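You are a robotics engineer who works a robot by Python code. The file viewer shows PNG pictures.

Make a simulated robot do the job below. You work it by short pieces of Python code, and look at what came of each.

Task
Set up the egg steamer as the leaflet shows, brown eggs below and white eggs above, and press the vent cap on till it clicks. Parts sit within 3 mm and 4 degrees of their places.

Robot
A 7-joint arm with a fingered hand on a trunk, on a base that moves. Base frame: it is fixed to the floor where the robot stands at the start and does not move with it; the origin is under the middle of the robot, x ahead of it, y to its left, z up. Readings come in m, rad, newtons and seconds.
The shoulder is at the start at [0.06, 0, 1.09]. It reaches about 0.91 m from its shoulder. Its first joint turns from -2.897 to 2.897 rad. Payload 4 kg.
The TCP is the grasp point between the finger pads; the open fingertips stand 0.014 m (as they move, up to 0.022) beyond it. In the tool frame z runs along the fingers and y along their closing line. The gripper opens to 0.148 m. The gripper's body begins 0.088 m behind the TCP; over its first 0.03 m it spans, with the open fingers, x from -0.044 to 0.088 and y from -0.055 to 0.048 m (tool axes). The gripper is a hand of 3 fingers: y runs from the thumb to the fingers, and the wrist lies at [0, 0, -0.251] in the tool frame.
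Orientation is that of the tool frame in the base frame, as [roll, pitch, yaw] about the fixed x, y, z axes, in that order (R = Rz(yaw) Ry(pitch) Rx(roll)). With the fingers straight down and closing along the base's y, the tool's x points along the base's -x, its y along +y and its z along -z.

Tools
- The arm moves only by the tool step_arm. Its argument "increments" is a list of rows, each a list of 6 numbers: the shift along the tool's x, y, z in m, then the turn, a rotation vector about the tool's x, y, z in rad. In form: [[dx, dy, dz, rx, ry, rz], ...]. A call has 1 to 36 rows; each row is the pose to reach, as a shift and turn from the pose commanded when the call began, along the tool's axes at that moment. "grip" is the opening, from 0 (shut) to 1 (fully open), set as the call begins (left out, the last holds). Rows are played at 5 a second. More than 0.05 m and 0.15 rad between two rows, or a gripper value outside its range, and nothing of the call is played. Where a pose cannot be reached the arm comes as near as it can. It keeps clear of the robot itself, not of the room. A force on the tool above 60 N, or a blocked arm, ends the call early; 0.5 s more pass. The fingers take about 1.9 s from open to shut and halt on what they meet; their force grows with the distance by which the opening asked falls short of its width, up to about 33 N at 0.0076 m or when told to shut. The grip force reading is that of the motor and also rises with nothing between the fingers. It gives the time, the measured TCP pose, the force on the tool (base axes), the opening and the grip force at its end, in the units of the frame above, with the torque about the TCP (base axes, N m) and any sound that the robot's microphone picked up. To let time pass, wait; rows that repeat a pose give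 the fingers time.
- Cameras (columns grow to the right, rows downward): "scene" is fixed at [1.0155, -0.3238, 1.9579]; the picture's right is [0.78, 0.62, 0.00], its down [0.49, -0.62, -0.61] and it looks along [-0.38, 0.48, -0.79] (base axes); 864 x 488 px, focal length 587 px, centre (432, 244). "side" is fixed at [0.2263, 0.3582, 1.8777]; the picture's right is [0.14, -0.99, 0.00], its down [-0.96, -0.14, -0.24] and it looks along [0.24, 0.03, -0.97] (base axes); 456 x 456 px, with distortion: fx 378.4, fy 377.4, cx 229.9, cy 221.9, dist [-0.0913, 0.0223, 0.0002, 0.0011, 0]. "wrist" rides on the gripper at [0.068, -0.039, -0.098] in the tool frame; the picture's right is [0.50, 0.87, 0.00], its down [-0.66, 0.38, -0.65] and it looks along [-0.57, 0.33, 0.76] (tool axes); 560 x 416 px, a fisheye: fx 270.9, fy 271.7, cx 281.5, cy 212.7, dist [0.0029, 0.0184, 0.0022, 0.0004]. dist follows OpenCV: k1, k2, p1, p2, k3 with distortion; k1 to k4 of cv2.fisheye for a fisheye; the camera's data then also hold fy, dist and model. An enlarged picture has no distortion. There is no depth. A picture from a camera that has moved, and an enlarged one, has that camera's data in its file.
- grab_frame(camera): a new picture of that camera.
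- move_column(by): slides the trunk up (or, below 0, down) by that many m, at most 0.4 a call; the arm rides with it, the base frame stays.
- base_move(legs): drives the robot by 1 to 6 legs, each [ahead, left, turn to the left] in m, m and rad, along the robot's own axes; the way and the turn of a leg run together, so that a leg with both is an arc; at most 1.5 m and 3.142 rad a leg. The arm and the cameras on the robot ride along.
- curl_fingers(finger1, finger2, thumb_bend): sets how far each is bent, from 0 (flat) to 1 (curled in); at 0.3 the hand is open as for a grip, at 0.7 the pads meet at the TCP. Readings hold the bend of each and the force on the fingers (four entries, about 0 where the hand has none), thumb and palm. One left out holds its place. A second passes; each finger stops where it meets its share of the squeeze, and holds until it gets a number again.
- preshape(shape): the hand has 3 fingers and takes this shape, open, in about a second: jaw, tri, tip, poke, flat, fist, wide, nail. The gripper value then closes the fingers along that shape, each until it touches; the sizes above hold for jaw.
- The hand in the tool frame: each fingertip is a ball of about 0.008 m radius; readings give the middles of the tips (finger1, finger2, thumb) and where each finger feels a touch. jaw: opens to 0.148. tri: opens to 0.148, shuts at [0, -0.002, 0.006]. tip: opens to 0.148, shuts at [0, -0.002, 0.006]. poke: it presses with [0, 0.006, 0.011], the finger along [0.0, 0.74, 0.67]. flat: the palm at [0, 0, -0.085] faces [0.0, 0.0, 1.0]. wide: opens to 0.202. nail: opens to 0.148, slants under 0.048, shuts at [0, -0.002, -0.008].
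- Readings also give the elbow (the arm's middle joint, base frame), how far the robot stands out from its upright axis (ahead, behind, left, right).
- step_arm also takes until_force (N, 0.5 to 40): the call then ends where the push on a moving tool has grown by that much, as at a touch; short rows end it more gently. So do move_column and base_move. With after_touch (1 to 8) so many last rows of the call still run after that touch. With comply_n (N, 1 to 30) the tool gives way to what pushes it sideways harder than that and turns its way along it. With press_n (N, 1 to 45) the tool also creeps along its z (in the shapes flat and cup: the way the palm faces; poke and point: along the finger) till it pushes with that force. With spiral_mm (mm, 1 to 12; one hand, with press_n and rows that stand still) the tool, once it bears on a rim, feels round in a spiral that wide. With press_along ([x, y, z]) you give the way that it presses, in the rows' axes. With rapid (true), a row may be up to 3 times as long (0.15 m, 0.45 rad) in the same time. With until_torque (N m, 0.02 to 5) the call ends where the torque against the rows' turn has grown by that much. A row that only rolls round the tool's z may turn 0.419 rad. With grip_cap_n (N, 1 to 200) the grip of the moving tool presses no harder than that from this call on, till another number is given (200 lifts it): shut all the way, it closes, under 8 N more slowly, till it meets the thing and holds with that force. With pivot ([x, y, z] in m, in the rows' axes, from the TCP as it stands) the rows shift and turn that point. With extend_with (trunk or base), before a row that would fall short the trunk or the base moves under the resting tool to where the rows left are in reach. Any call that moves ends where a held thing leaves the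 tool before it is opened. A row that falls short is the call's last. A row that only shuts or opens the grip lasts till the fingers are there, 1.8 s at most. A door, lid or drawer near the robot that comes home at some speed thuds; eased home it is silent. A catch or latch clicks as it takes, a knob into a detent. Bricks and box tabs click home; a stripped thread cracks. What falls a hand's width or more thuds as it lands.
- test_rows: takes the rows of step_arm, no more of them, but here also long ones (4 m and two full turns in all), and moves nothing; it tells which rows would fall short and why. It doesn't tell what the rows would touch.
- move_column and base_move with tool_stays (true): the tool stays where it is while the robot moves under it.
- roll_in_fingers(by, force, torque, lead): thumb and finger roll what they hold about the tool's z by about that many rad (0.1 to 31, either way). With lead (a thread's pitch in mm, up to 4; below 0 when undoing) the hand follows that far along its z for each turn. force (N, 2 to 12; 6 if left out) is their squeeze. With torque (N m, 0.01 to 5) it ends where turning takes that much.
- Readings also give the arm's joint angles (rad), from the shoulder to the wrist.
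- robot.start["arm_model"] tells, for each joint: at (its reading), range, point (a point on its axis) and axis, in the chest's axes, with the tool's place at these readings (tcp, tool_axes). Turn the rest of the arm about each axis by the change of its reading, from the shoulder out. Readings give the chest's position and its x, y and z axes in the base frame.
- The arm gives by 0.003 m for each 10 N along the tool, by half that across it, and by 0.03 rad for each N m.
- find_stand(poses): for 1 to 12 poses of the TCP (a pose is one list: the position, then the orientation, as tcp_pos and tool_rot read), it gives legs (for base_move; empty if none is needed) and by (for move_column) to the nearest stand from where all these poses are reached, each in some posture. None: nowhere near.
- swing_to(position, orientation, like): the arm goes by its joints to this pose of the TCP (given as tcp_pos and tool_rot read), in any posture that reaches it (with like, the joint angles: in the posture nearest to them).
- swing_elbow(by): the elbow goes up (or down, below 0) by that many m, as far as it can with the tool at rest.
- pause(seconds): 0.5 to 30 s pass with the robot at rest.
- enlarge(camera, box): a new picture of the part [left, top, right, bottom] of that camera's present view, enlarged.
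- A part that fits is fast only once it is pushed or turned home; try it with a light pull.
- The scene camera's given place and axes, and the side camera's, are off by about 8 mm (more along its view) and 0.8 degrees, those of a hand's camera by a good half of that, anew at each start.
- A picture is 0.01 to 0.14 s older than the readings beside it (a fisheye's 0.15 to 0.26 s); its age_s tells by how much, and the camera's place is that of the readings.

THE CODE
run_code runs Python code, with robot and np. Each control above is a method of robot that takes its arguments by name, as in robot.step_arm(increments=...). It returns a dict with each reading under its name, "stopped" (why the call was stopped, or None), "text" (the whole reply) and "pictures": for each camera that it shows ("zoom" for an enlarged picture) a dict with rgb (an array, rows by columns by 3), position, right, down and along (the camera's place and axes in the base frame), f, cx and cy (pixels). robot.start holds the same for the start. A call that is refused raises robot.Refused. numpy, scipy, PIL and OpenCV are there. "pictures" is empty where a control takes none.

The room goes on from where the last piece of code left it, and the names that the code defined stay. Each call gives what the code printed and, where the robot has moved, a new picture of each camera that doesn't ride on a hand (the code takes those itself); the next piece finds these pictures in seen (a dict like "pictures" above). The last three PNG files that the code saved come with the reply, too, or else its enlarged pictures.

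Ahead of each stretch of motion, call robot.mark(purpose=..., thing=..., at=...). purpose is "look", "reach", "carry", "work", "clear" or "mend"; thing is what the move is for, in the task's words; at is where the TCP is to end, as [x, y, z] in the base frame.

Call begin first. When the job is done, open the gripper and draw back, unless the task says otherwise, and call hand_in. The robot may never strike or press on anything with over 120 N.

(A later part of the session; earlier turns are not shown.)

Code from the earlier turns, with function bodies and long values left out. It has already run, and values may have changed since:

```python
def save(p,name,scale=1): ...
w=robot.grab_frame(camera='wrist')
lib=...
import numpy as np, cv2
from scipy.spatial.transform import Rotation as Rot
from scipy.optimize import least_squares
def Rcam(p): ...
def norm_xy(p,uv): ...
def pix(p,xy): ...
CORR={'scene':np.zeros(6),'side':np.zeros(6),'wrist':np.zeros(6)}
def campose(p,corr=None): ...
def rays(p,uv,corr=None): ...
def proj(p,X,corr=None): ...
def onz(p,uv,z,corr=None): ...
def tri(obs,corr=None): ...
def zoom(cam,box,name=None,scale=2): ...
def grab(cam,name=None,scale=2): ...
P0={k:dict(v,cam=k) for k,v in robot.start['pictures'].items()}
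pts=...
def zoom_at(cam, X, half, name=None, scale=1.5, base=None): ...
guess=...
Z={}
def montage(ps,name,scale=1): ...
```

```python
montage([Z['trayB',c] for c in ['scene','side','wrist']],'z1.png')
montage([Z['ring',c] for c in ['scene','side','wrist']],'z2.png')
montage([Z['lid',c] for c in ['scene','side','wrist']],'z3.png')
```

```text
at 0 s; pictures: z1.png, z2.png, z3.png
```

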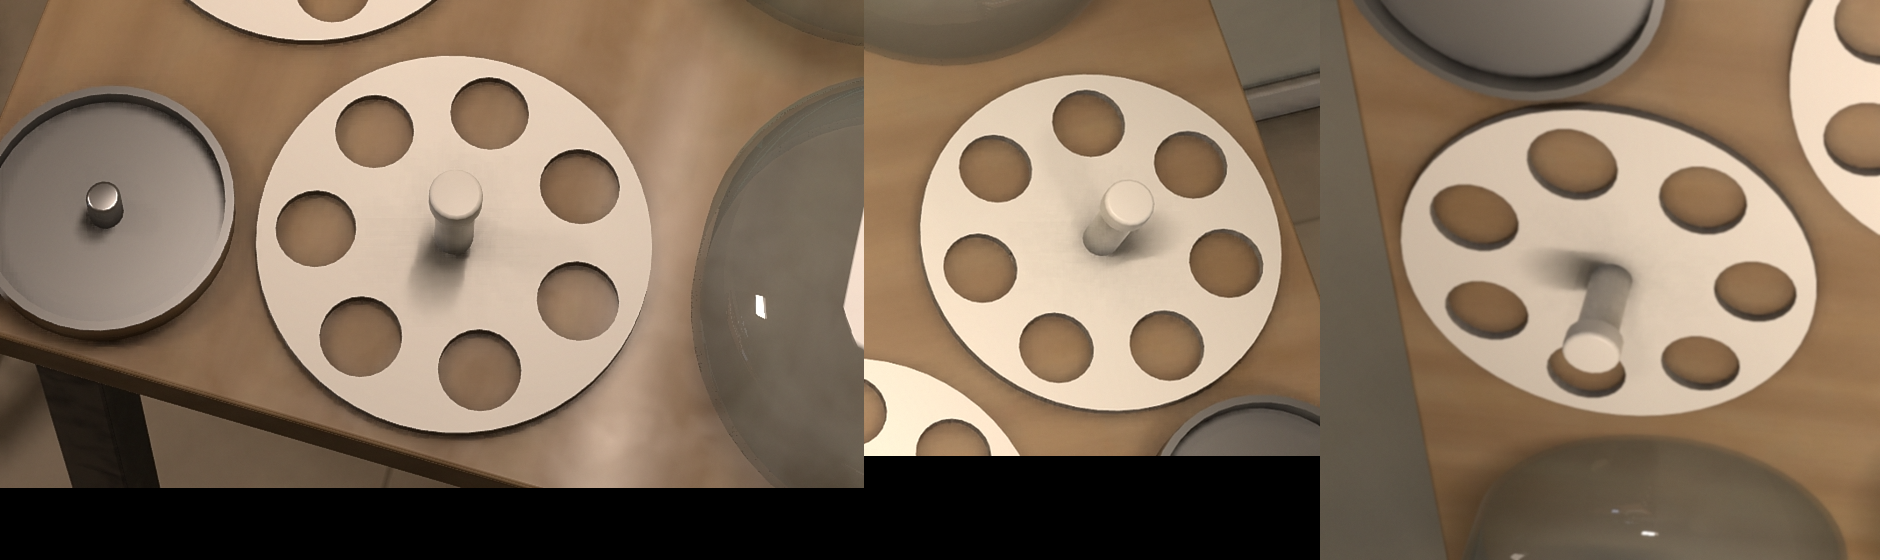

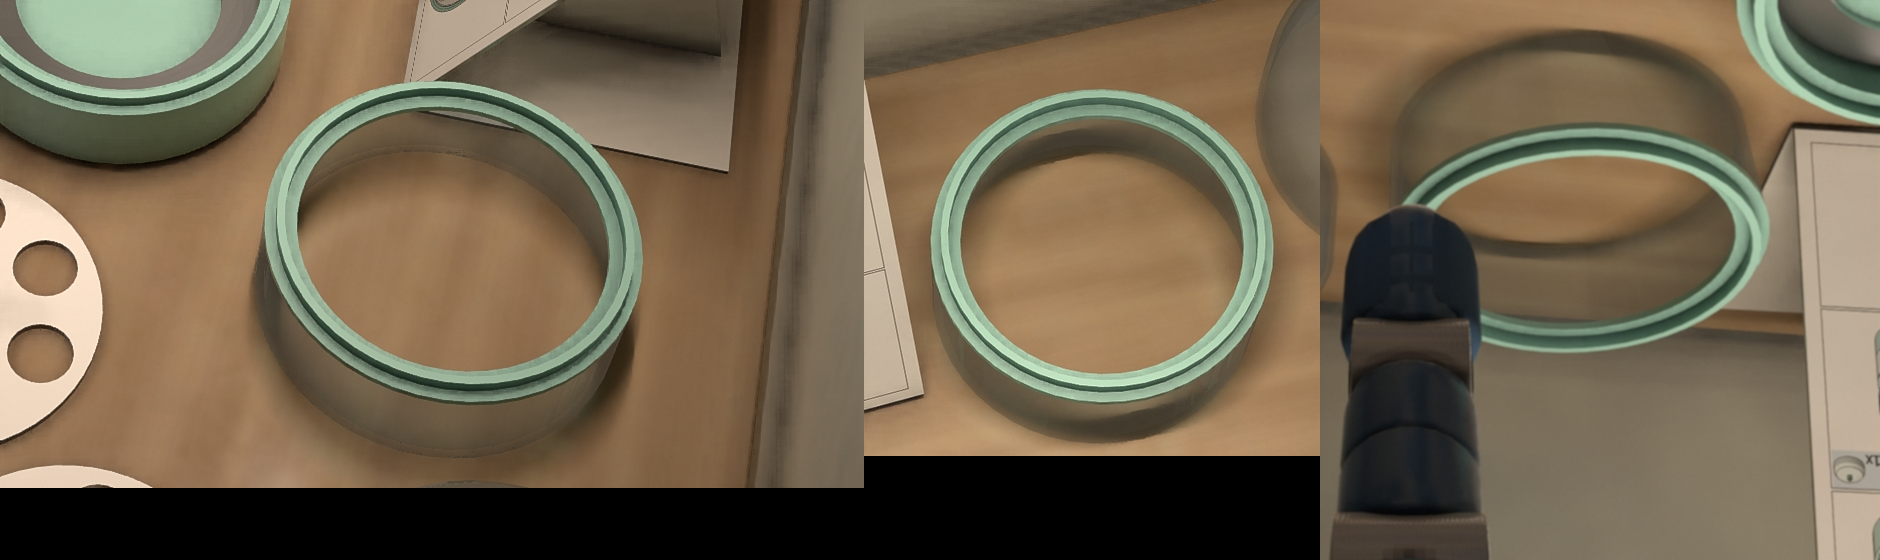

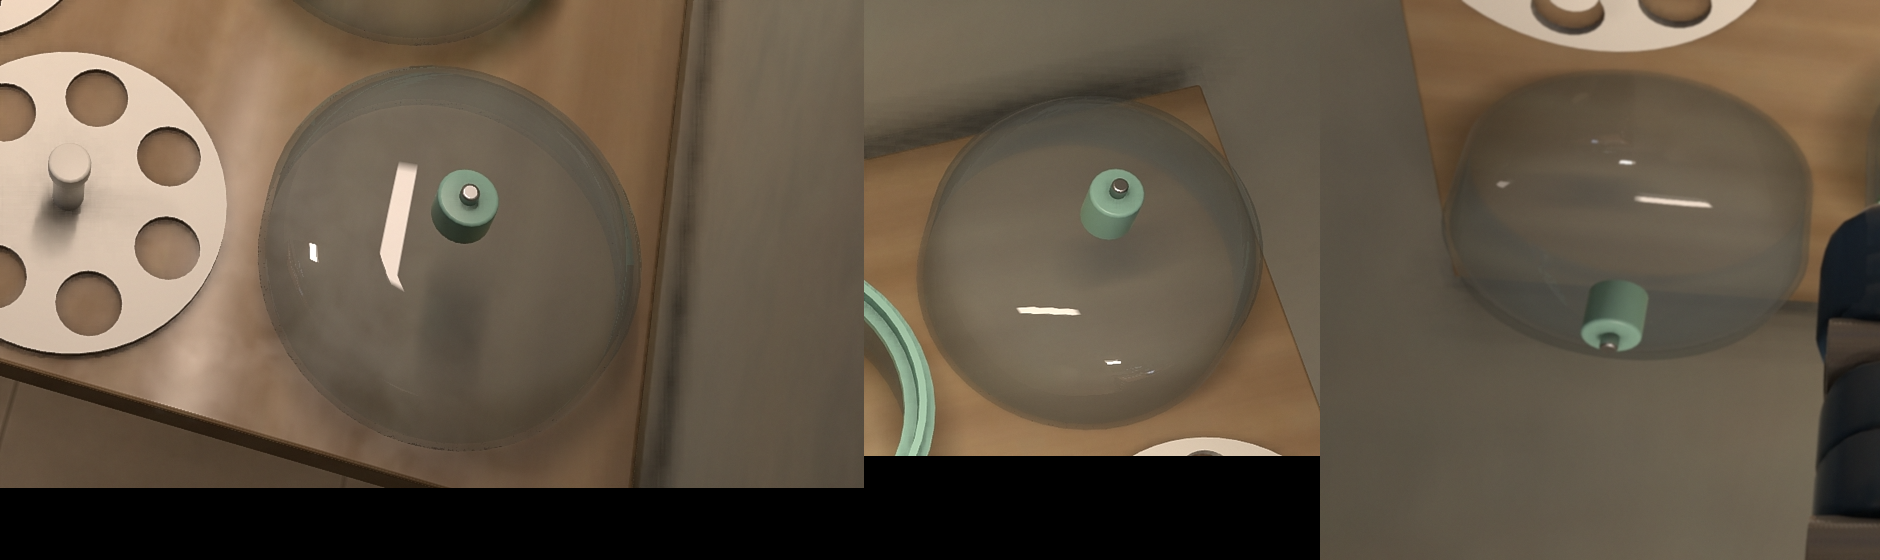

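```python
montage([Z['cap',c] for c in ['scene','side','wrist']],'z1.png')
montage([Z['eggs',c] for c in ['scene','side','wrist']],'z2.png')
for c in ['scene','side']:
    Z['hand',c]=zoom_at(c,[0.3936,0.0412,1.19],0.13)
montage([Z['hand',c] for c in ['scene','side']],'z3.png',1.4)
```

```text
at 0 s; pictures: z1.png, z2.png, z3.png
```

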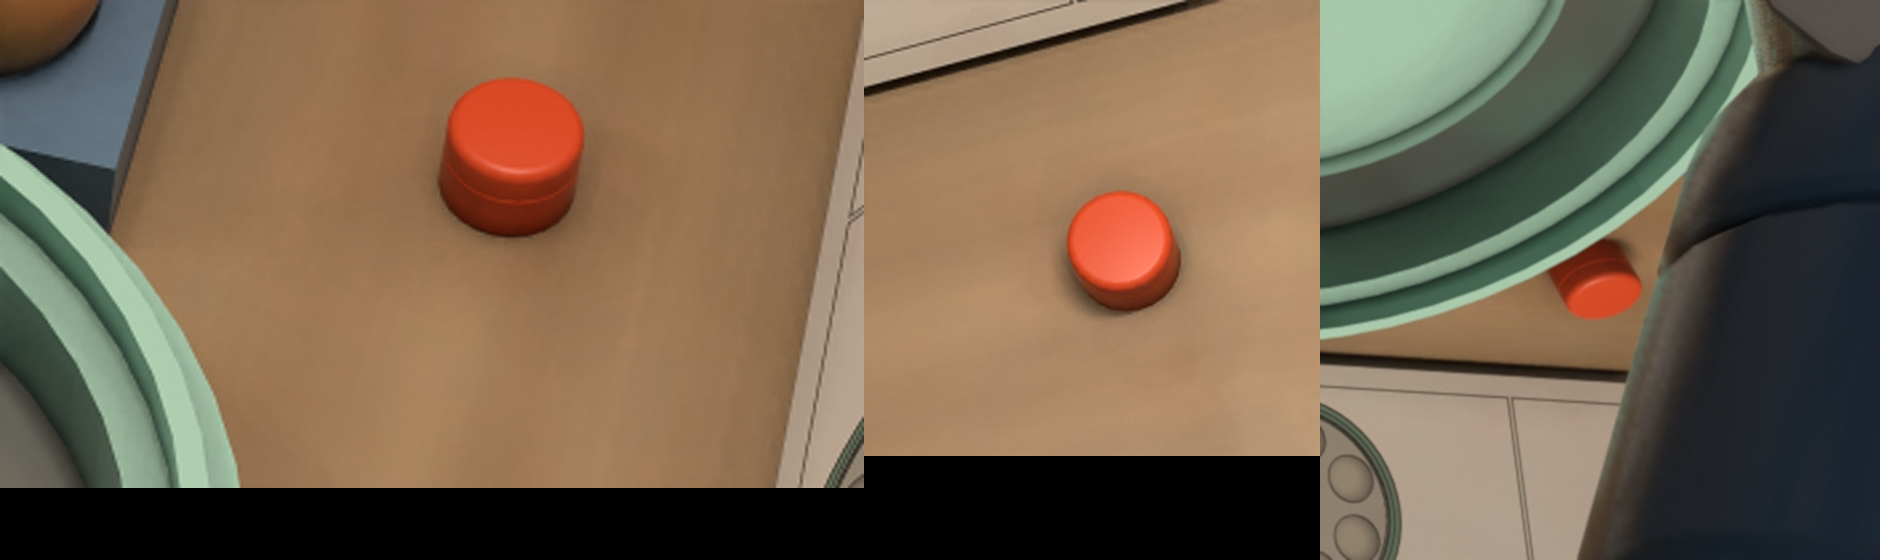

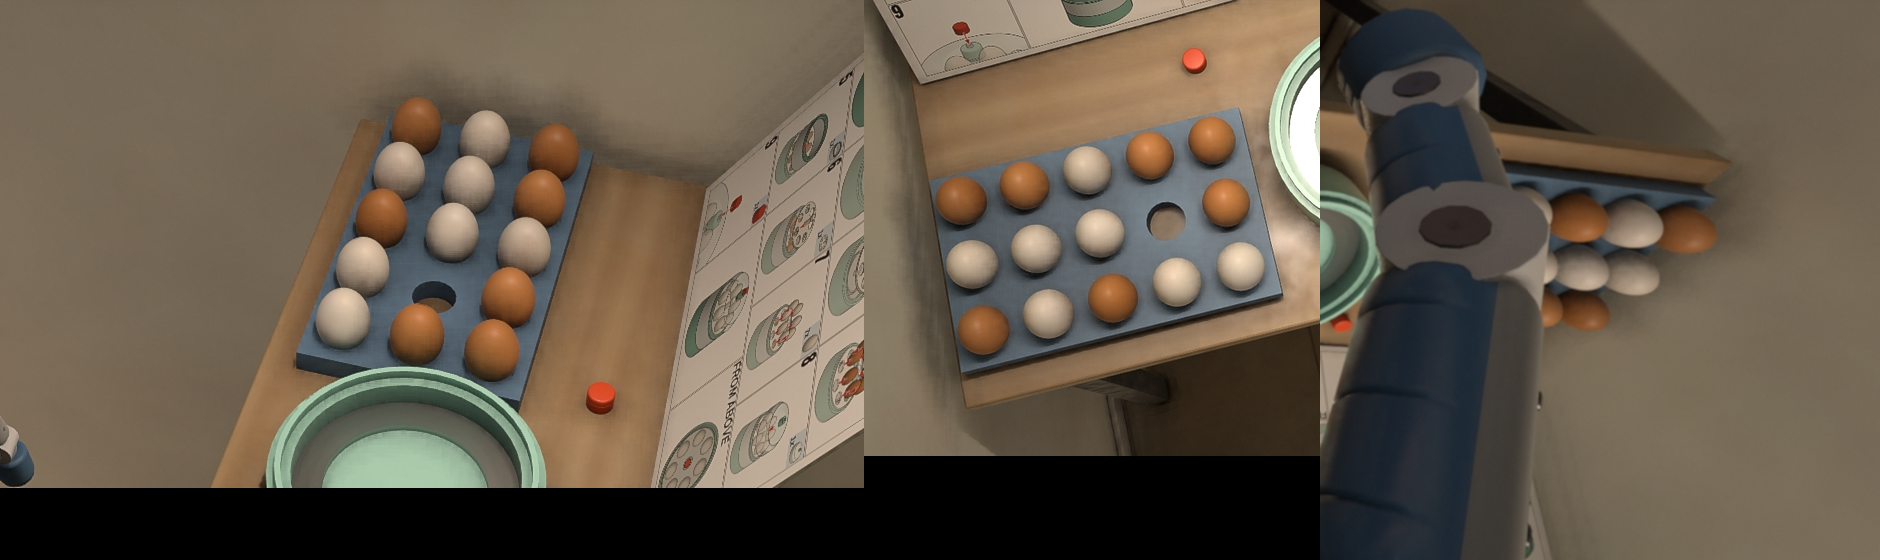

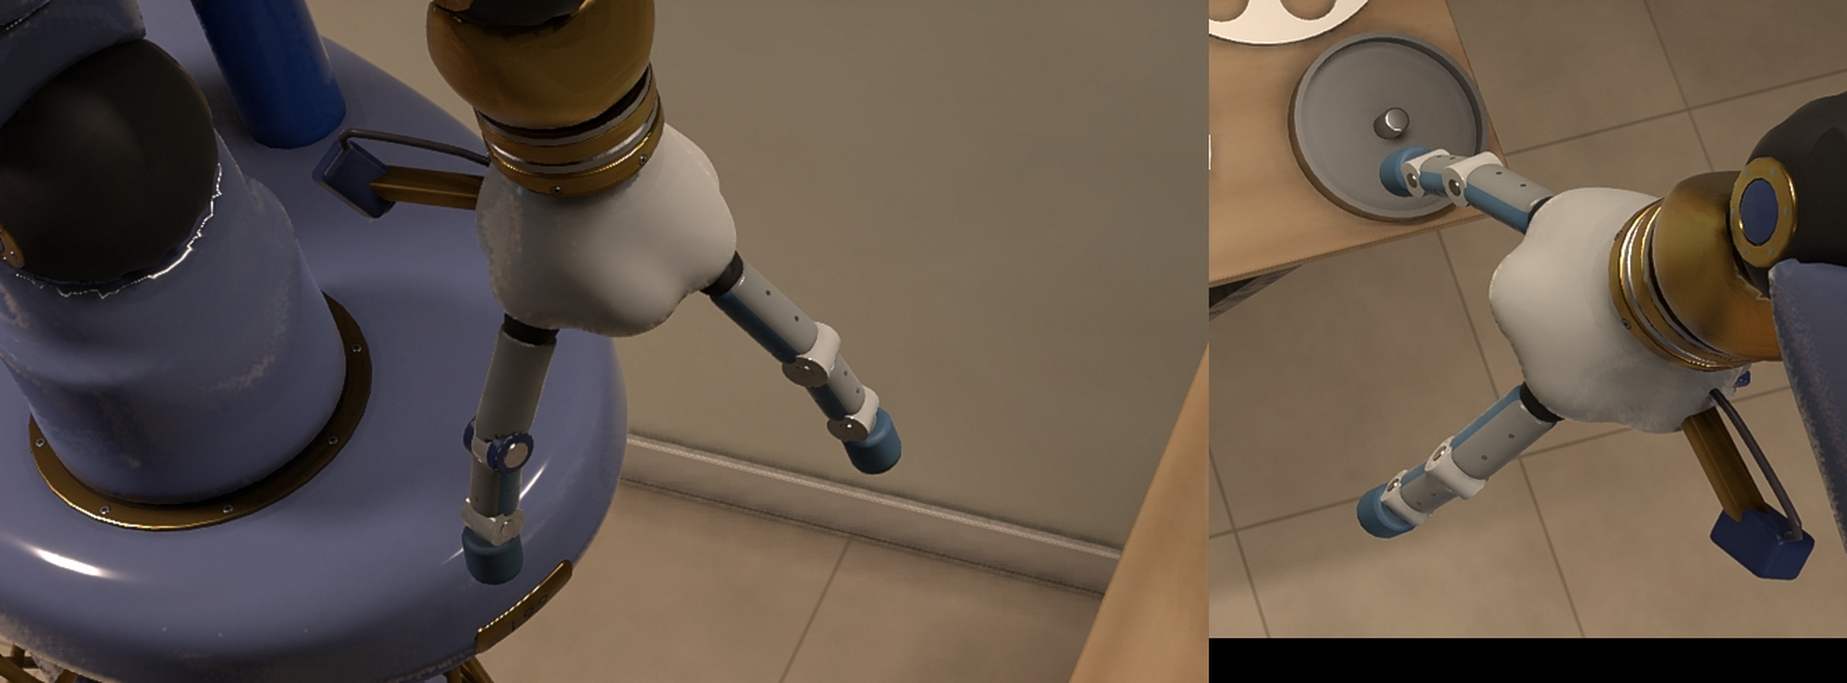

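```python
from scipy import ndimage as ndi
def tray_holes(p):
    g=p['rgb'][...,2].astype(float)
    thr=cv2.threshold(p['rgb'][...,2],0,255,cv2.THRESH_BINARY+cv2.THRESH_OTSU)[0]
    m=(cv2.GaussianBlur(g,(0,0),0.8)>thr).astype(np.uint8)
    cs,h=cv2.findContours(m,cv2.RETR_CCOMP,cv2.CHAIN_APPROX_NONE)
    i=max(range(len(cs)),key=lambda i:cv2.contourArea(cs[i]))
    out=[]
    for j,c in enumerate(cs):
        if h[0][j][3]==i and cv2.contourArea(c)>1500:
            e=cv2.fitEllipse(c); a=np.pi*e[1][0]*e[1][1]/4
            out.append((e,cv2.contourArea(c)/a,c[:,0,:]))
    return cv2.fitEllipse(cs[i]),out,cs[i][:,0,:]
HO={}
for k in ['trayA','trayB']:
    for c in ['scene','side','wrist']:
        E,o,cc=tray_holes(Z[k,c])
        C=onz(Z[k,c],E[0],0.805)[0]
        L=[]
        for e,q,_ in o:
            X=onz(Z[k,c],e[0],0.805)[0]-C
            L.append((np.degrees(np.arctan2(X[1],X[0]))%360,np.hypot(*X[:2]),q,e[0]))
        L.sort();HO[k,c]=L
        print(k,c,C.round(4),[(round(a),round(r,4),round(q,3)) for a,r,q,_ in L])
```

```text
trayA scene [0.5568 0.1887 0.805 ] [(12, np.float64(0.0622), 0.999), (64, np.float64(0.0653), 0.999), (113, np.float64(0.0677), 0.999), (157, np.float64(0.0083), 0.796), (162, np.float64(0.0671), 0.999), (212, np.float64(0.0641), 0.999), (265, np.float64(0.0613), 0.999), (318, np.float64(0.0607), 0.999)]
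trayA side [0.5509 0.1694 0.805 ] [(9, np.float64(0.0643), 0.999), (60, np.float64(0.0636), 0.999), (111, np.float64(0.0621), 0.999), (163, np.float64(0.0611), 0.999), (216, np.float64(0.0612), 0.999), (261, np.float64(0.0052), 0.825), (268, np.float64(0.0624), 0.999), (319, np.float64(0.0637), 0.999)]
trayA wrist [0.551  0.1702 0.805 ] [(12, np.float64(0.0726), 0.999), (26, np.float64(0.0171), 0.77), (57, np.float64(0.072), 0.999), (104, np.float64(0.0653), 0.999), (157, np.float64(0.0566), 0.999), (217, np.float64(0.0532), 0.999), (275, np.float64(0.0584), 0.999), (326, np.float64(0.067), 0.999)]
trayB scene [0.7405 0.0835 0.805 ] [(12, np.float64(0.0501), 0.999), (73, np.float64(0.0585), 0.999), (123, np.float64(0.0706), 0.999), (166, np.float64(0.0772), 0.999), (193, np.float64(0.0146), 0.766), (209, np.float64(0.0752), 0.999), (255, np.float64(0.0658), 0.999), (308, np.float64(0.0543), 0.999)]
trayB side [0.7195 0.0647 0.805 ] [(9, np.float64(0.0642), 0.999), (60, np.float64(0.0635), 0.999), (111, np.float64(0.0621), 0.999), (163, np.float64(0.061), 0.999), (216, np.float64(0.0612), 0.999), (268, np.float64(0.0624), 0.999), (289, np.float64(0.0084), 0.91), (319, np.float64(0.0637), 0.999)]
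trayB wrist [0.7221 0.0661 0.805 ] [(0, np.float64(0.0211), 0.764), (12, np.float64(0.0744), 0.755), (57, np.float64(0.0707), 0.999), (105, np.float64(0.0646), 0.999), (158, np.float64(0.057), 0.999), (217, np.float64(0.0542), 0.999), (274, np.float64(0.0588), 0.999), (326, np.float64(0.0664), 0.999)]
at 0 s; pictures: none, as the robot has not moved
```

```python
s0=robot.start
def Rt(r): return Rot.from_euler('xyz',r['tool_rot']).as_matrix()
def tips_w(r): return np.array(r['tcp_pos'])+np.array(r['fingertips'])@Rt(r).T
print(tips_w(s0))
def draw(p,Xs=(),circles=(),corr=None,scale=1,col=(255,0,0)):
    im=cv2.resize(p['rgb'],None,fx=scale,fy=scale,interpolation=cv2.INTER_CUBIC) if scale!=1 else p['rgb'].copy()
    f=lambda uv:((uv+0.5)*scale-0.5)
    for X in Xs:
        uv=f(proj(p,np.array(X),corr)[0]); 
        if np.all(np.abs(uv)<1e4): cv2.drawMarker(im,tuple(int(round(v)) for v in uv),col,cv2.MARKER_CROSS,12,1)
    for c in circles:
        a=np.linspace(0,2*np.pi,120)
        uv=f(proj(p,np.c_[c[0]+c[3]*np.cos(a),c[1]+c[3]*np.sin(a),np.full(120,c[2])],corr))
        for q in uv:
            if np.all(np.abs(q)<1e4): cv2.circle(im,tuple(int(round(v*16)) for v in q),10,col,-1,cv2.LINE_AA,4)
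    return im
T=tips_w(s0)
ims=[]
for c,i in [('scene',2),('scene',1),('side',0),('side',1),('side',2)]:
    Z['tip%d'%i,c]=zoom_at(c,T[i],0.045)
for i in range(3): Z['tip%d'%i,'wrist']=zoom_at('wrist',T[i],0.03)
montage([draw(Z['tip2','scene'],T)[:,200:664],draw(Z['tip1','scene'],T)[:,200:664]],'z1.png')
montage([draw(Z['tip%d'%i,'side'],T) for i in range(3)],'z2.png')
montage([draw(Z['tip%d'%i,'wrist'],T) for i in range(3)],'z3.png')
```

```text
[[ 0.32232449  0.08253857  1.12327552]
 [ 0.46442482  0.08305453  1.12357517]
 [ 0.39325158 -0.04050305  1.12404842]]
at 0 s; pictures: z1.png, z2.png, z3.png
```

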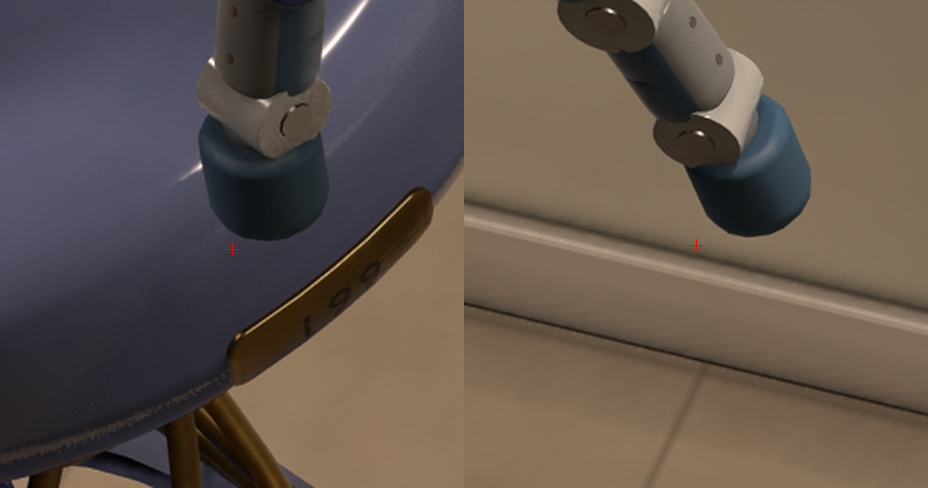

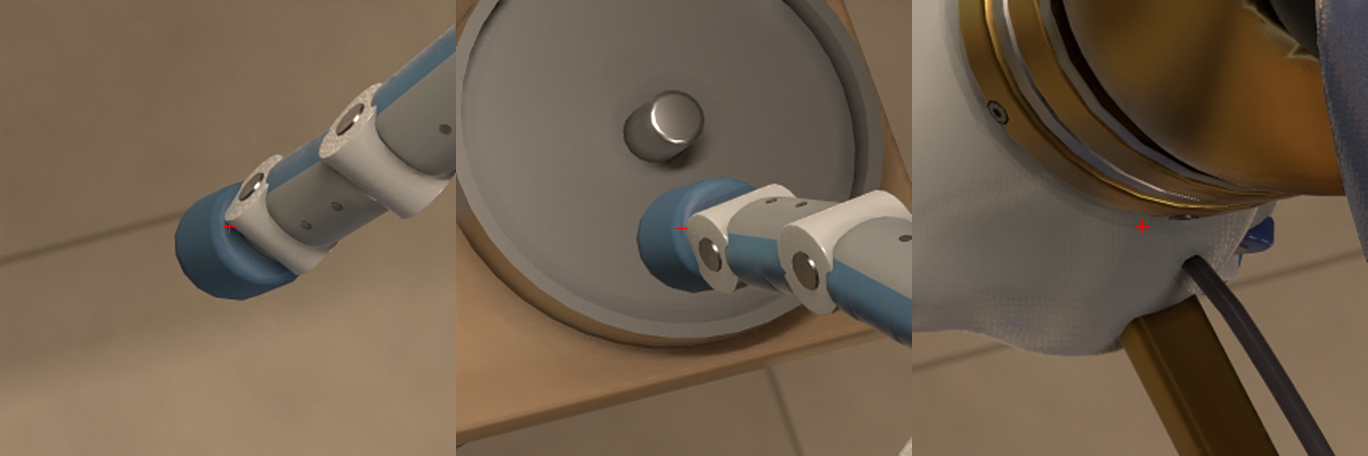

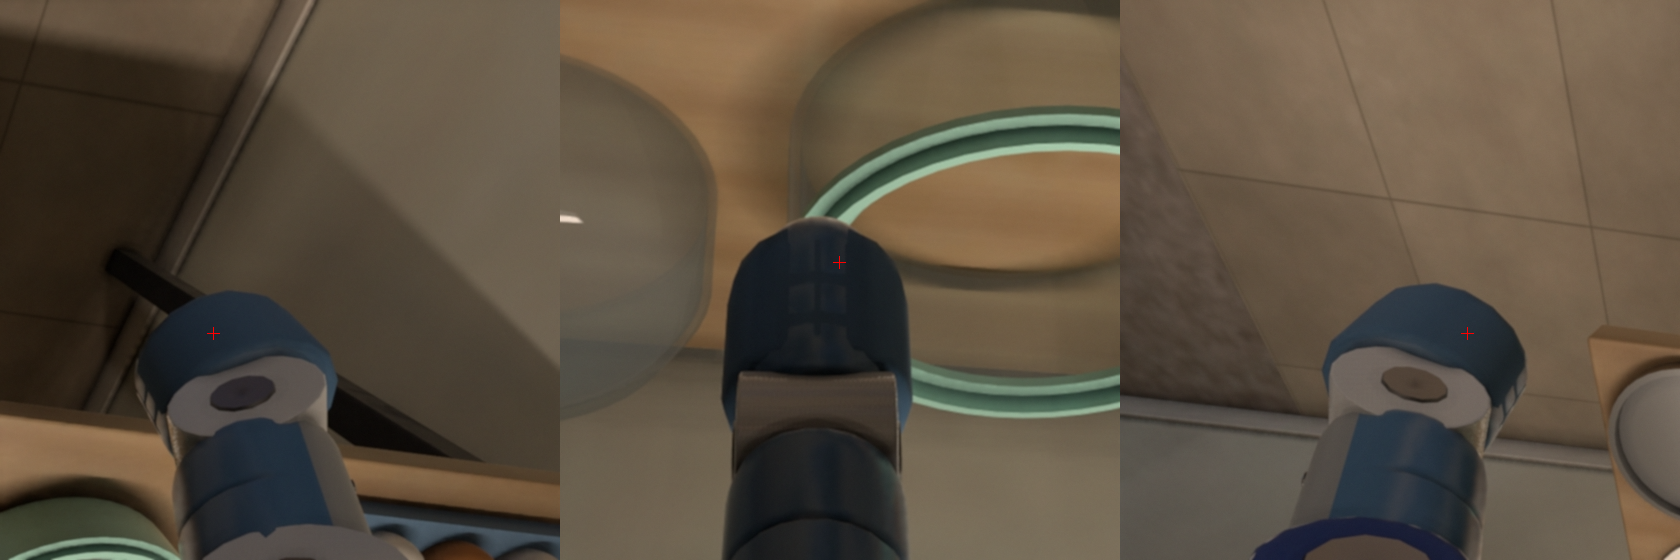

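```python
OBS=[]  # (picture, uv, key, sigma_m)
for k in ['trayA','trayB']:
    for c in ['scene','side','wrist']:
        for a,r,q,uv in HO[k,c]:
            if q>0.99:
                i=int(round((a-9)/(360/7)))%7
                OBS.append((Z[k,c],uv,(k,i),0.0002))
man={'dishtop':[('dish','scene',(454,213)),('dish','side',(1128-864,225)),('dish','wrist',(1600-1320,330))],
'Atop':[('trayA','scene',(455,174)),('trayA','side',(1119-864,207)),('trayA','wrist',(1591-1320,364))],
'Btop':[('trayB','scene',(456,194)),('trayB','side',(1129-864,203)),('trayB','wrist',(1591-1320,353))],
'lidpin':[('lid','scene',(470.5,192)),('lid','side',(1121-864,185.5)),('lid','wrist',(1608-1320,346))],
'captop':[('cap','scene',(516,127)),('cap','side',(1120-864,241)),('cap','wrist',(1603-1320,295))],
'corner1':[('dish','scene',(207,372)),('dish','wrist',(1384-1320,87))],
'corner2':[('eggs','scene',(361,120)),('eggs','side',(967-864,406)),('eggs','wrist',(1716-1320,184))],
'eggA':[('eggs','scene',(416,126)),('eggs','side',(984-864,330)),('eggs','wrist',(1686-1320,229))],
'eggB':[('eggs','scene',(399,170)),('eggs','side',(1048-864,313)),('eggs','wrist',(1632-1320,223))],
'eggC':[('eggs','scene',(553,152)),('eggs','side',(961-864,200))],
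'eggD':[('eggs','scene',(491,350)),('eggs','side',(1212-864,141))],
'eggE':[('eggs','scene',(343,318)),('eggs','side',(1240-864,266))],
}
for k,v in man.items():
    for a,c,uv in v: OBS.append((Z[a,c],uv,k,0.0005 if not(k.startswith('egg') or k=='corner2') else 0.0015))
FIX={'t0':T[0],'t1':T[1],'t2':T[2]}
OBS+=[(Z['tip2','scene'],(465,197),'t2',0.002),(Z['tip1','scene'],(493,190),'t1',0.002),(Z['tip0','side'],(222,250),'t0',0.002),(Z['tip1','side'],(229,240),'t1',0.002),
(Z['tip0','wrist'],(228,345),'t0',0.003),(Z['tip1','wrist'],(818-560,275),'t1',0.002),(Z['tip2','wrist'],(1438-1120,338),'t2',0.003)]
free=list(man.keys())
def unpack(x):
    corr={c:x[6*i:6*i+6] for i,c in enumerate(['scene','side','wrist'])}
    pts=dict(FIX)
    zt,rr=x[18:20]
    for j,k in enumerate(['trayA','trayB']):
        cx,cy,ph=x[20+3*j:23+3*j]
        for i in range(7): pts[k,i]=np.array([cx+rr*np.cos(ph+i*2*np.pi/7),cy+rr*np.sin(ph+i*2*np.pi/7),zt])
    for j,k in enumerate(free): pts[k]=x[26+3*j:29+3*j]
    return corr,pts
def ray_res(p,uv,X,corr):
    o,R=campose(p,corr);Y=(X-o)@R;xy=norm_xy(p,uv)[0]
    return (Y[:2]/Y[2]-xy)*Y[2]/np.sqrt(1+xy@xy)
PRI={'scene':np.r_[.005,.005,.008,[np.radians(.5)]*3],'side':np.r_[.005,.005,.008,[np.radians(.5)]*3],'wrist':np.r_[.003,.003,.004,[np.radians(.3)]*3]}
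def res(x):
    corr,pts=unpack(x)
    r=[ray_res(p,uv,pts[k],corr)/s for p,uv,k,s in OBS]
    r+=[corr[c]/PRI[c] for c in corr]
    r+=[(pts['Atop'][:2]-x[20:22])/0.0003,(pts['Btop'][:2]-x[23:25])/0.0003,[(pts['Atop'][2]-pts['Btop'][2])/0.0003]]
    return np.concatenate(r)
x0=np.r_[np.zeros(18),0.805,0.063,0.553,0.174,0.16,0.723,0.07,0.16,np.concatenate([tri([(Z[a,c],uv) for a,c,uv in man[k]])[0] for k in free])]
sol=least_squares(res,x0,loss='soft_l1');corr,pts=unpack(sol.x)
cov=np.linalg.inv(sol.jac.T@sol.jac);sd=np.sqrt(np.diag(cov))
for c in corr: print(c,(corr[c][:3]*1000).round(1),np.degrees(corr[c][3:]).round(2))
print(sol.x[18:26].round(4),sd[18:26].round(4))
for k in free: print(k,pts[k].round(4))
for p,uv,k,s in OBS:
    e=ray_res(p,uv,pts[k],corr)*1000
    if np.linalg.norm(e)>0.3: print(k,p['cam'],e.round(2))
CORR.update({k:v.copy() for k,v in corr.items()})
```

```text
scene [-5.8 -2.6 19.7] [-0.63 -0.35 -0.31]
side [ 0.3 -2.5  0.5] [ 0.01 -0.06 -0.34]
wrist [ 1.8 -1.9 -1.3] [-0.09 -0.15 -0.12]
[0.8113 0.0623 0.5547 0.1721 0.1711 0.723  0.069  0.1713] [0.003  0.0005 0.0019 0.0016 0.0043 0.0028 0.0017 0.0043]
dishtop [ 0.5932 -0.0205  0.8276]
Atop [0.5547 0.1721 0.8566]
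Btop [0.723  0.0691 0.8566]
lidpin [0.907  0.167  0.9079]
captop [0.5639 0.5698 0.8201]
corner1 [ 0.5598 -0.1051  0.8051]
corner2 [0.2207 0.7107 0.807 ]
eggA [0.285  0.6993 0.8452]
eggB [0.3072 0.6473 0.8454]
eggC [0.3947 0.7452 0.8448]
eggD [0.4825 0.5349 0.8421]
eggE [0.3738 0.4897 0.8429]
dishtop side [-0.28 -0.12]
Atop side [-0.   -0.59]
Atop wrist [ 0.04 -0.34]
Btop side [ 0.03 -0.53]
Btop wrist [-0.13 -0.39]
lidpin scene [-0.25  0.21]
lidpin side [-0.47  0.04]
corner2 scene [1.41 0.32]
corner2 side [ 0.7  -0.86]
corner2 wrist [  8.12 -11.05]
eggA scene [-0.89 -0.84]
eggA side [-0.41  0.2 ]
eggA wrist [-2.78  0.43]
eggB scene [-0.45 -0.51]
eggB side [-0.28  0.66]
eggB wrist [-1.7   0.84]
t2 scene [ 0.92 -0.77]
t1 scene [-1.74 -0.21]
t0 side [ 1.24 -0.12]
t1 side [0.08 2.01]
t0 wrist [-3.42  0.37]
t1 wrist [ 1.02 -0.28]
t2 wrist [3.1  1.05]
at 0 s; pictures: none, as the robot has not moved
```

```python
for k,uvs,uvd in [('base',(450,237),(1102-864,244)),('ring',(453,240),(1102-864,246))]:
    X,e=tri([(Z[k,'scene'],uvs),(Z[k,'side'],uvd)]);print(k,X,e);guess[k]=X
B=guess['base'];G=guess['ring']
Z['baseL','scene']=zoom('scene',[410,195,506,279])
Z['ringL','scene']=zoom('scene',[488,252,592,345])
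save(Z['baseL','scene'],'z1.png',2.2);save(Z['ringL','scene'],'z2.png',2.2)
Z['baseL','wrist']=zoom('wrist',[345,165,445,265],'z3.png',2)
```

```text
base [0.51336952 0.38511744 0.86221629] [np.float64(0.0009103541156414742), np.float64(0.0009103541156413824)]
ring [0.76315966 0.35138548 0.86355351] [np.float64(0.000498220344667524), np.float64(0.0004982203446676781)]
at 0 s; pictures: z1.png, z2.png, z3.png
```

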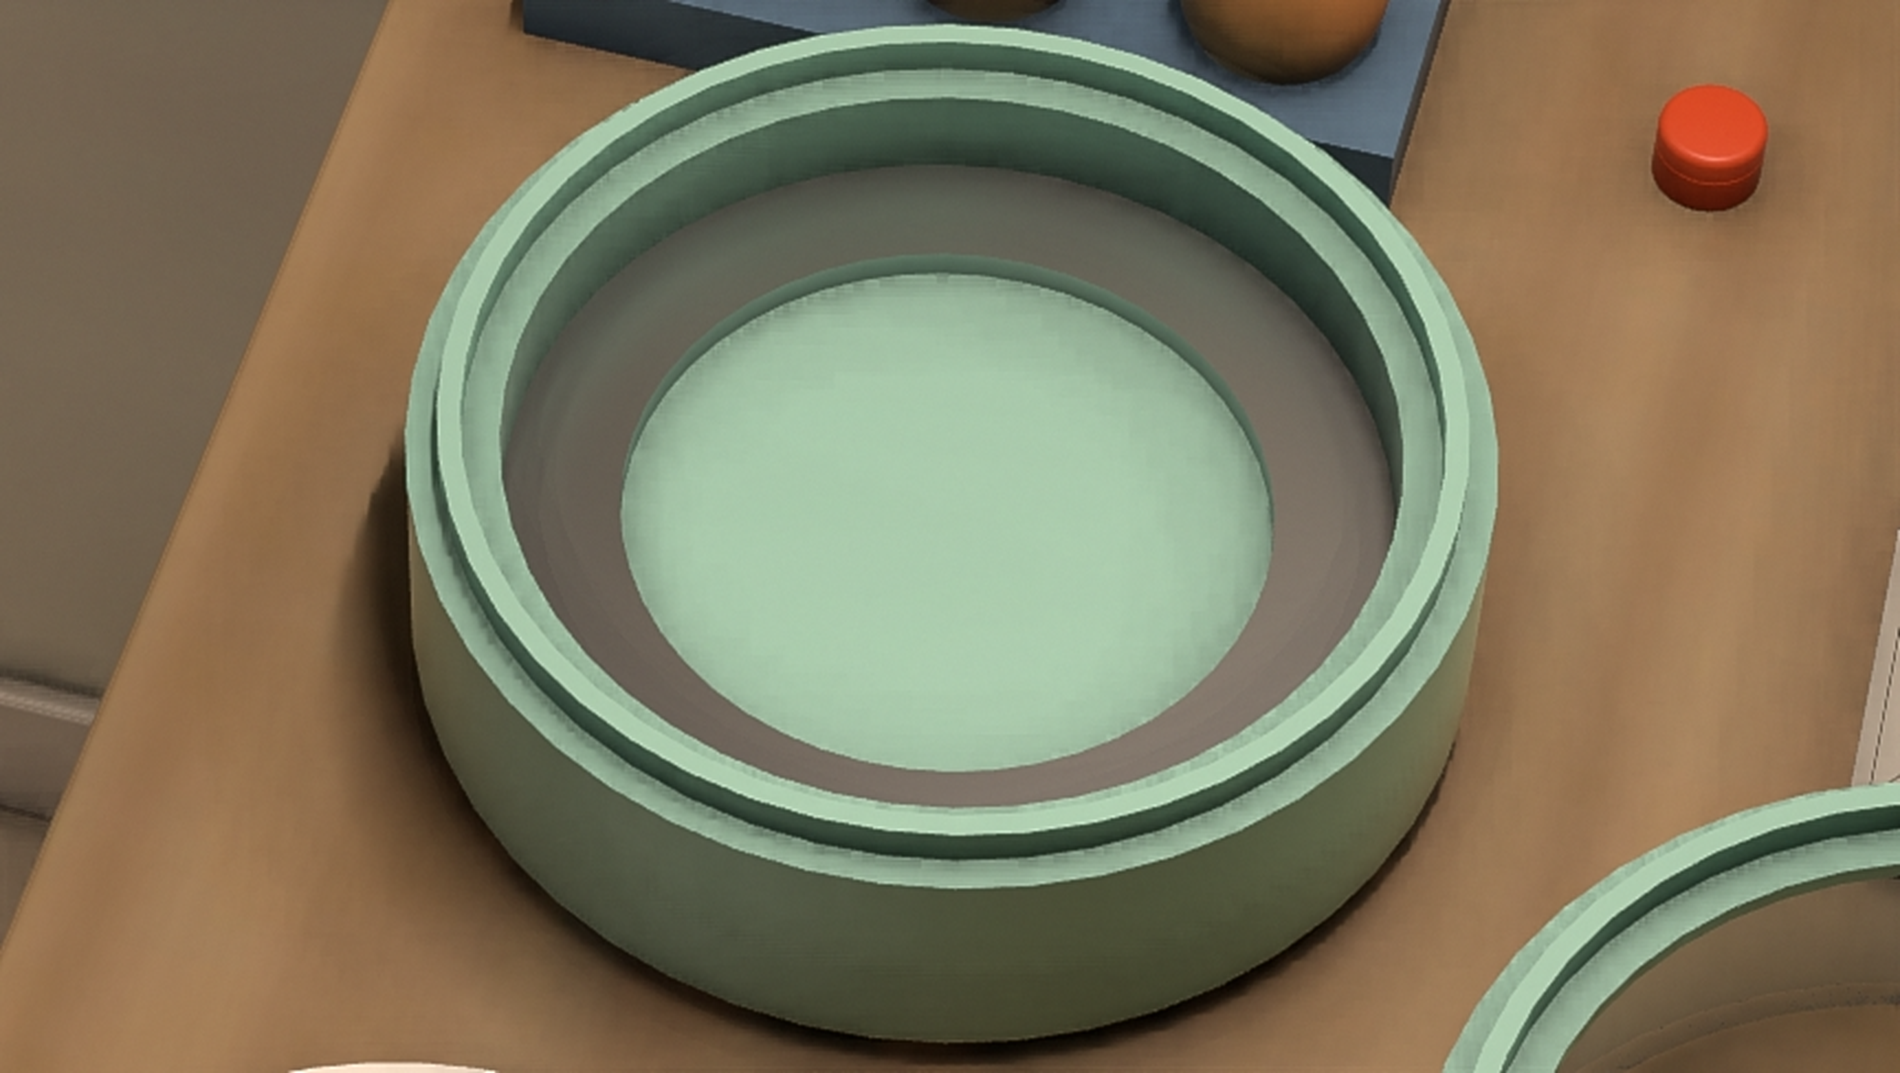

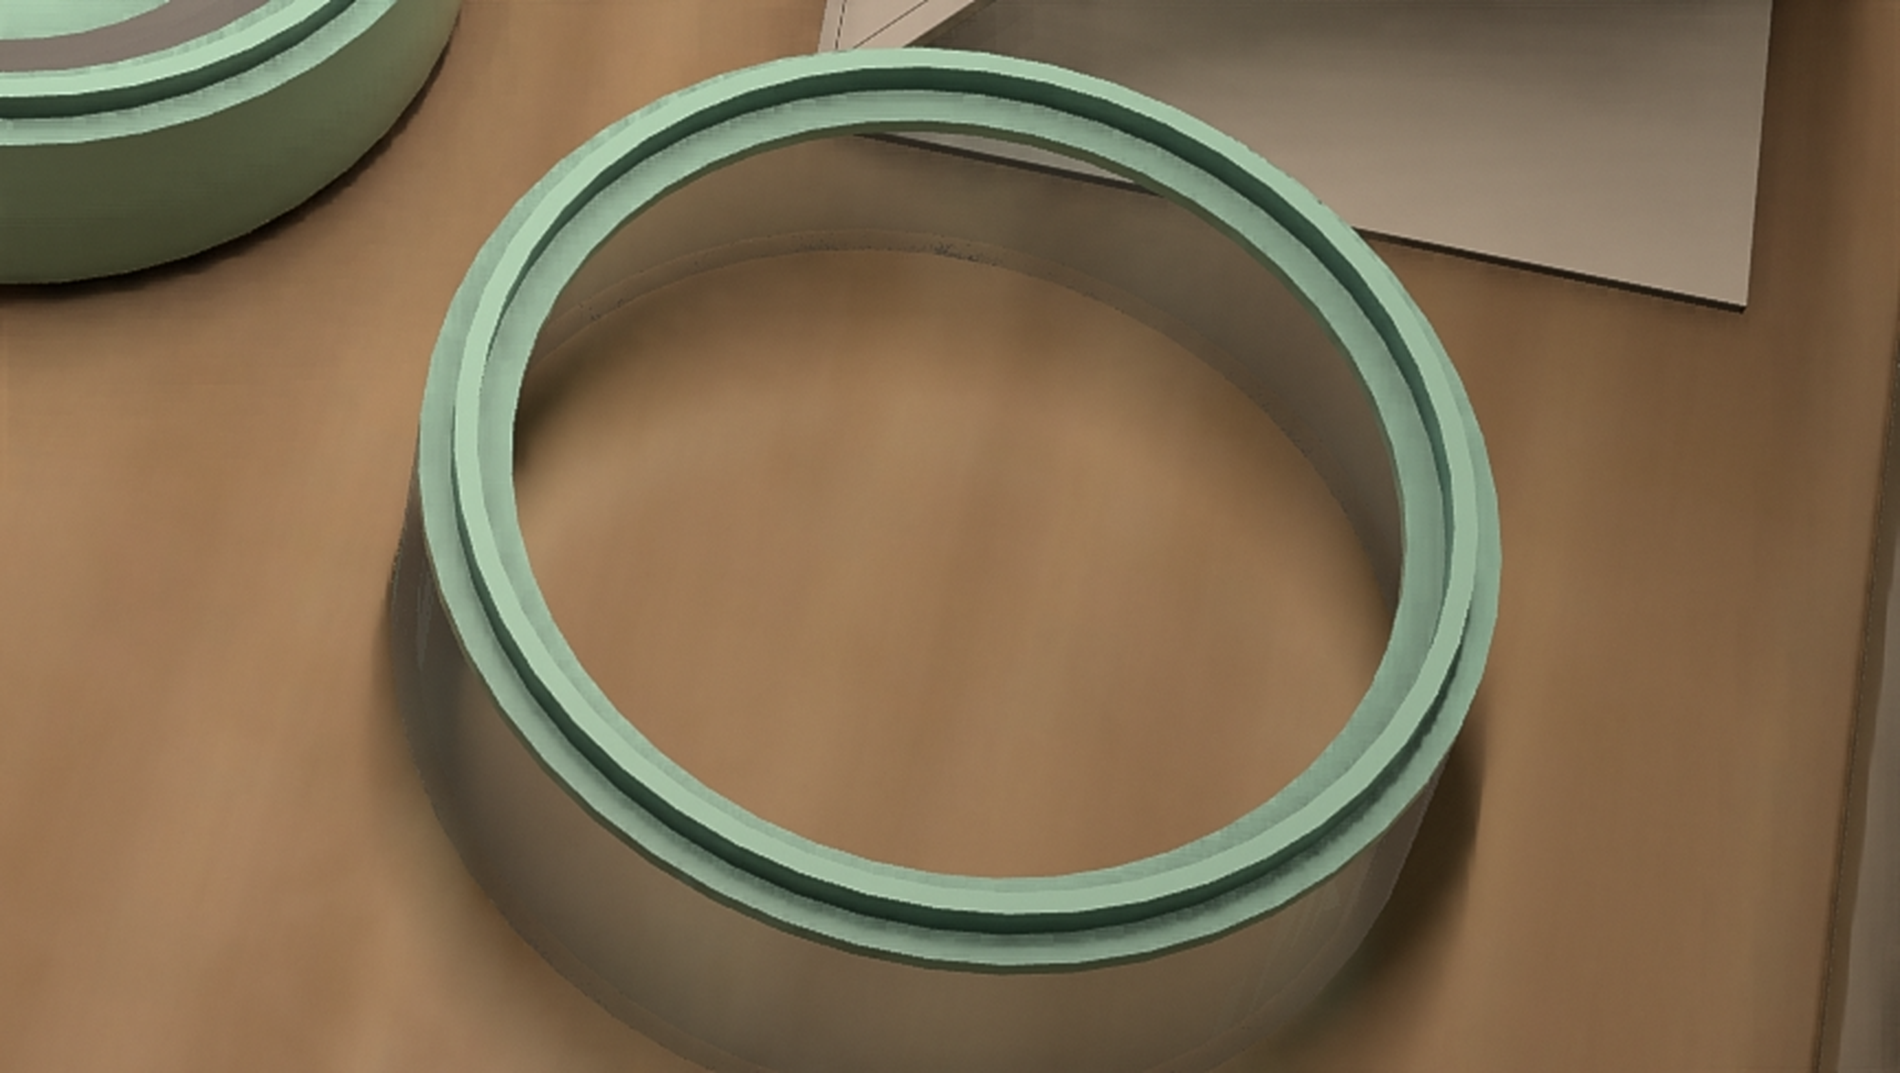

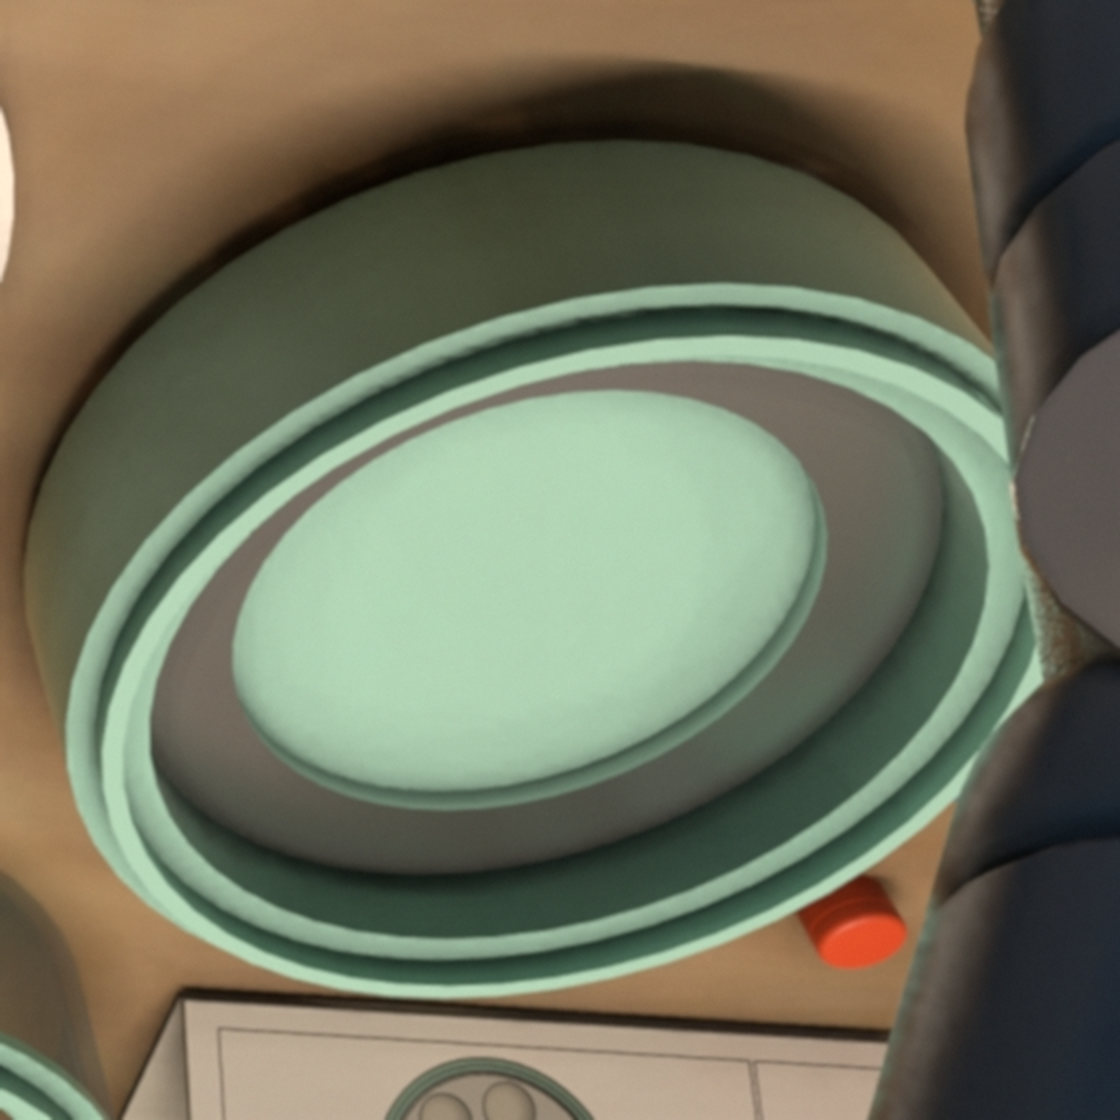

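```python
def circ(c,a): return np.c_[c[0]+c[3]*np.cos(a),c[1]+c[3]*np.sin(a),np.full(len(a),c[2])]
def edge_pts(p,c,w_mm=1.0,n=180,arc=None,pol=0,minG=3,chan=None):
    o,R=campose(p)
    a0=np.arctan2(o[1]-c[1],o[0]-c[0])
    if arc is None: a=np.linspace(0,2*np.pi,n,endpoint=False)
    elif arc=='near': a=a0+np.linspace(-1.2,1.2,n//2)
    elif arc=='far': a=a0+np.pi+np.linspace(-1.2,1.2,n//2)
    else: a=np.linspace(arc[0],arc[1],n//2)
    uv=proj(p,circ(c,a)); t=proj(p,circ(c,a+0.01))-proj(p,circ(c,a-0.01))
    nn=np.c_[t[:,1],-t[:,0]];nn/=np.linalg.norm(nn,axis=1)[:,None]
    cc=proj(p,np.array(c[:3]))[0]; nn*=np.sign(((uv-cc)*nn).sum(1))[:,None]
    w=max(2.0,w_mm*1e-3*p['f']/np.linalg.norm(np.array(c[:3])-o))
    s=np.arange(-w-1,w+1.01,0.25)
    im=cv2.GaussianBlur(p['rgb'].astype(np.float32),(0,0),0.7)
    if chan is not None: im=(im@np.array(chan,np.float32))[...,None]
    Q=uv[:,None,:]+s[None,:,None]*nn[:,None,:]
    H,W=im.shape[:2]
    ok=(Q[...,0].min(1)>1)&(Q[...,0].max(1)<W-2)&(Q[...,1].min(1)>1)&(Q[...,1].max(1)<H-2)
    V=np.stack([ndi.map_coordinates(im[...,k],[Q[...,1],Q[...,0]],order=1,mode='nearest') for k in range(im.shape[2])],-1)
    Gd=(V[:,8:]-V[:,:-8])/2; ss=s[4:-4]
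    g=np.linalg.norm(Gd,axis=2) if pol==0 else pol*Gd.sum(2)/np.sqrt(im.shape[2])
    i=g.argmax(1); ok&=(i>0)&(i<len(ss)-1)&(g.max(1)>minG)
    return (uv+ss[i][:,None]*nn)[ok]
def circ_res(p,uv,c,corr=None):
    X=onz(p,uv,c[2],corr); return np.hypot(X[:,0]-c[0],X[:,1]-c[1])-c[3]
def fit_circle(ps,c,fix={},ws=(2,1,0.6),**kw):
    c=np.array(c,float)
    for k,v in fix.items(): c[k]=v
    fr=[i for i in range(4) if i not in fix]
    for w in ws:
        E=[(p,edge_pts(p,c,w,**kw)) for p in ps]; E=[e for e in E if len(e[1])>3]
        def f(x):
            d=c.copy();d[fr]=x
            return np.concatenate([circ_res(p,uv,d) for p,uv in E])*1000
        s=least_squares(f,c[fr],loss='cauchy',f_scale=0.2,x_scale=0.001);c[fr]=s.x
    return c,float(np.median(np.abs(s.fun))),E
def man_circle(p,uvs,c,fix,sc=1):
    c=np.array(c,float)
    for k,v in fix.items(): c[k]=v
    fr=[i for i in range(4) if i not in fix]
    uv=(np.array(uvs,float)+0.5)/sc-0.5
    def f(x):
        d=c.copy();d[fr]=x;return circ_res(p,uv,d)*1000
    c[fr]=least_squares(f,c[fr],x_scale=0.001).x;return c
Z['baseL','side']=zoom('side',[196,172,276,252])
bp=[Z['baseL',c] for c in ['scene','side','wrist']]
c=man_circle(bp[0],[(621,510),(1273,520),(950,254),(950,771)],[.513,.385,.83,.058],{0:.5134,1:.3851},2.2);print(c)
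c,e,_=fit_circle(bp,c,chan=[-1,1,0]);print('metal inner',c.round(4),e)
BC=c[:2].copy();BASE={'metal_in':c}
for k,uvs in [('lip_out',[(437,420),(1469,450),(950,23),(950,835)]),('lip_in',[(459,420),(1447,450),(950,42),(950,817)]),('ledge_in',[(500,450),(1403,470),(950,97),(950,807)]),('ledge_out',[(405,440),(1498,470),(950,888)])]:
    c=man_circle(bp[0],uvs,[.513,.385,.86,.09],{0:BC[0],1:BC[1]},2.2)
    c2,e,_=fit_circle(bp,c,ws=(0.8,0.6));print(k,c.round(4),c2.round(4),e);BASE[k]=c2
print('floor',man_circle(bp[0],[(950,273)],BASE['metal_in'],{0:BC[0],1:BC[1],3:BASE['metal_in'][3]},2.2))
print('bottom',man_circle(bp[0],[(950,1042)],BASE['ledge_out'],{0:BC[0],1:BC[1],3:BASE['ledge_out'][3]},2.2))
montage([draw(p,circles=BASE.values()) for p in bp],'z1.png')
```

```text
[0.5134     0.3851     0.84299861 0.06059591]
metal inner [0.5141 0.3845 0.844  0.0607] 0.12337934676102946
lip_out [0.5141 0.3845 0.8721 0.0943] [0.5142 0.3848 0.8714 0.0943] 0.12661898155157114
lip_in [0.5141 0.3845 0.8715 0.0902] [0.5141 0.3848 0.8713 0.0899] 0.1250213415744661
ledge_in [0.5141 0.3845 0.8641 0.0828] [0.5141 0.3848 0.8635 0.0828] 0.12787965005117002
ledge_out [0.5141 0.3845 0.8639 0.1001] [0.5142 0.3848 0.8636 0.1002] 0.11632466162719152
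floor [0.51414409 0.38447353 0.83849895 0.06066168]
bottom [0.51414409 0.38447353 0.81540786 0.10017266]
at 0 s; pictures: z1.png
```

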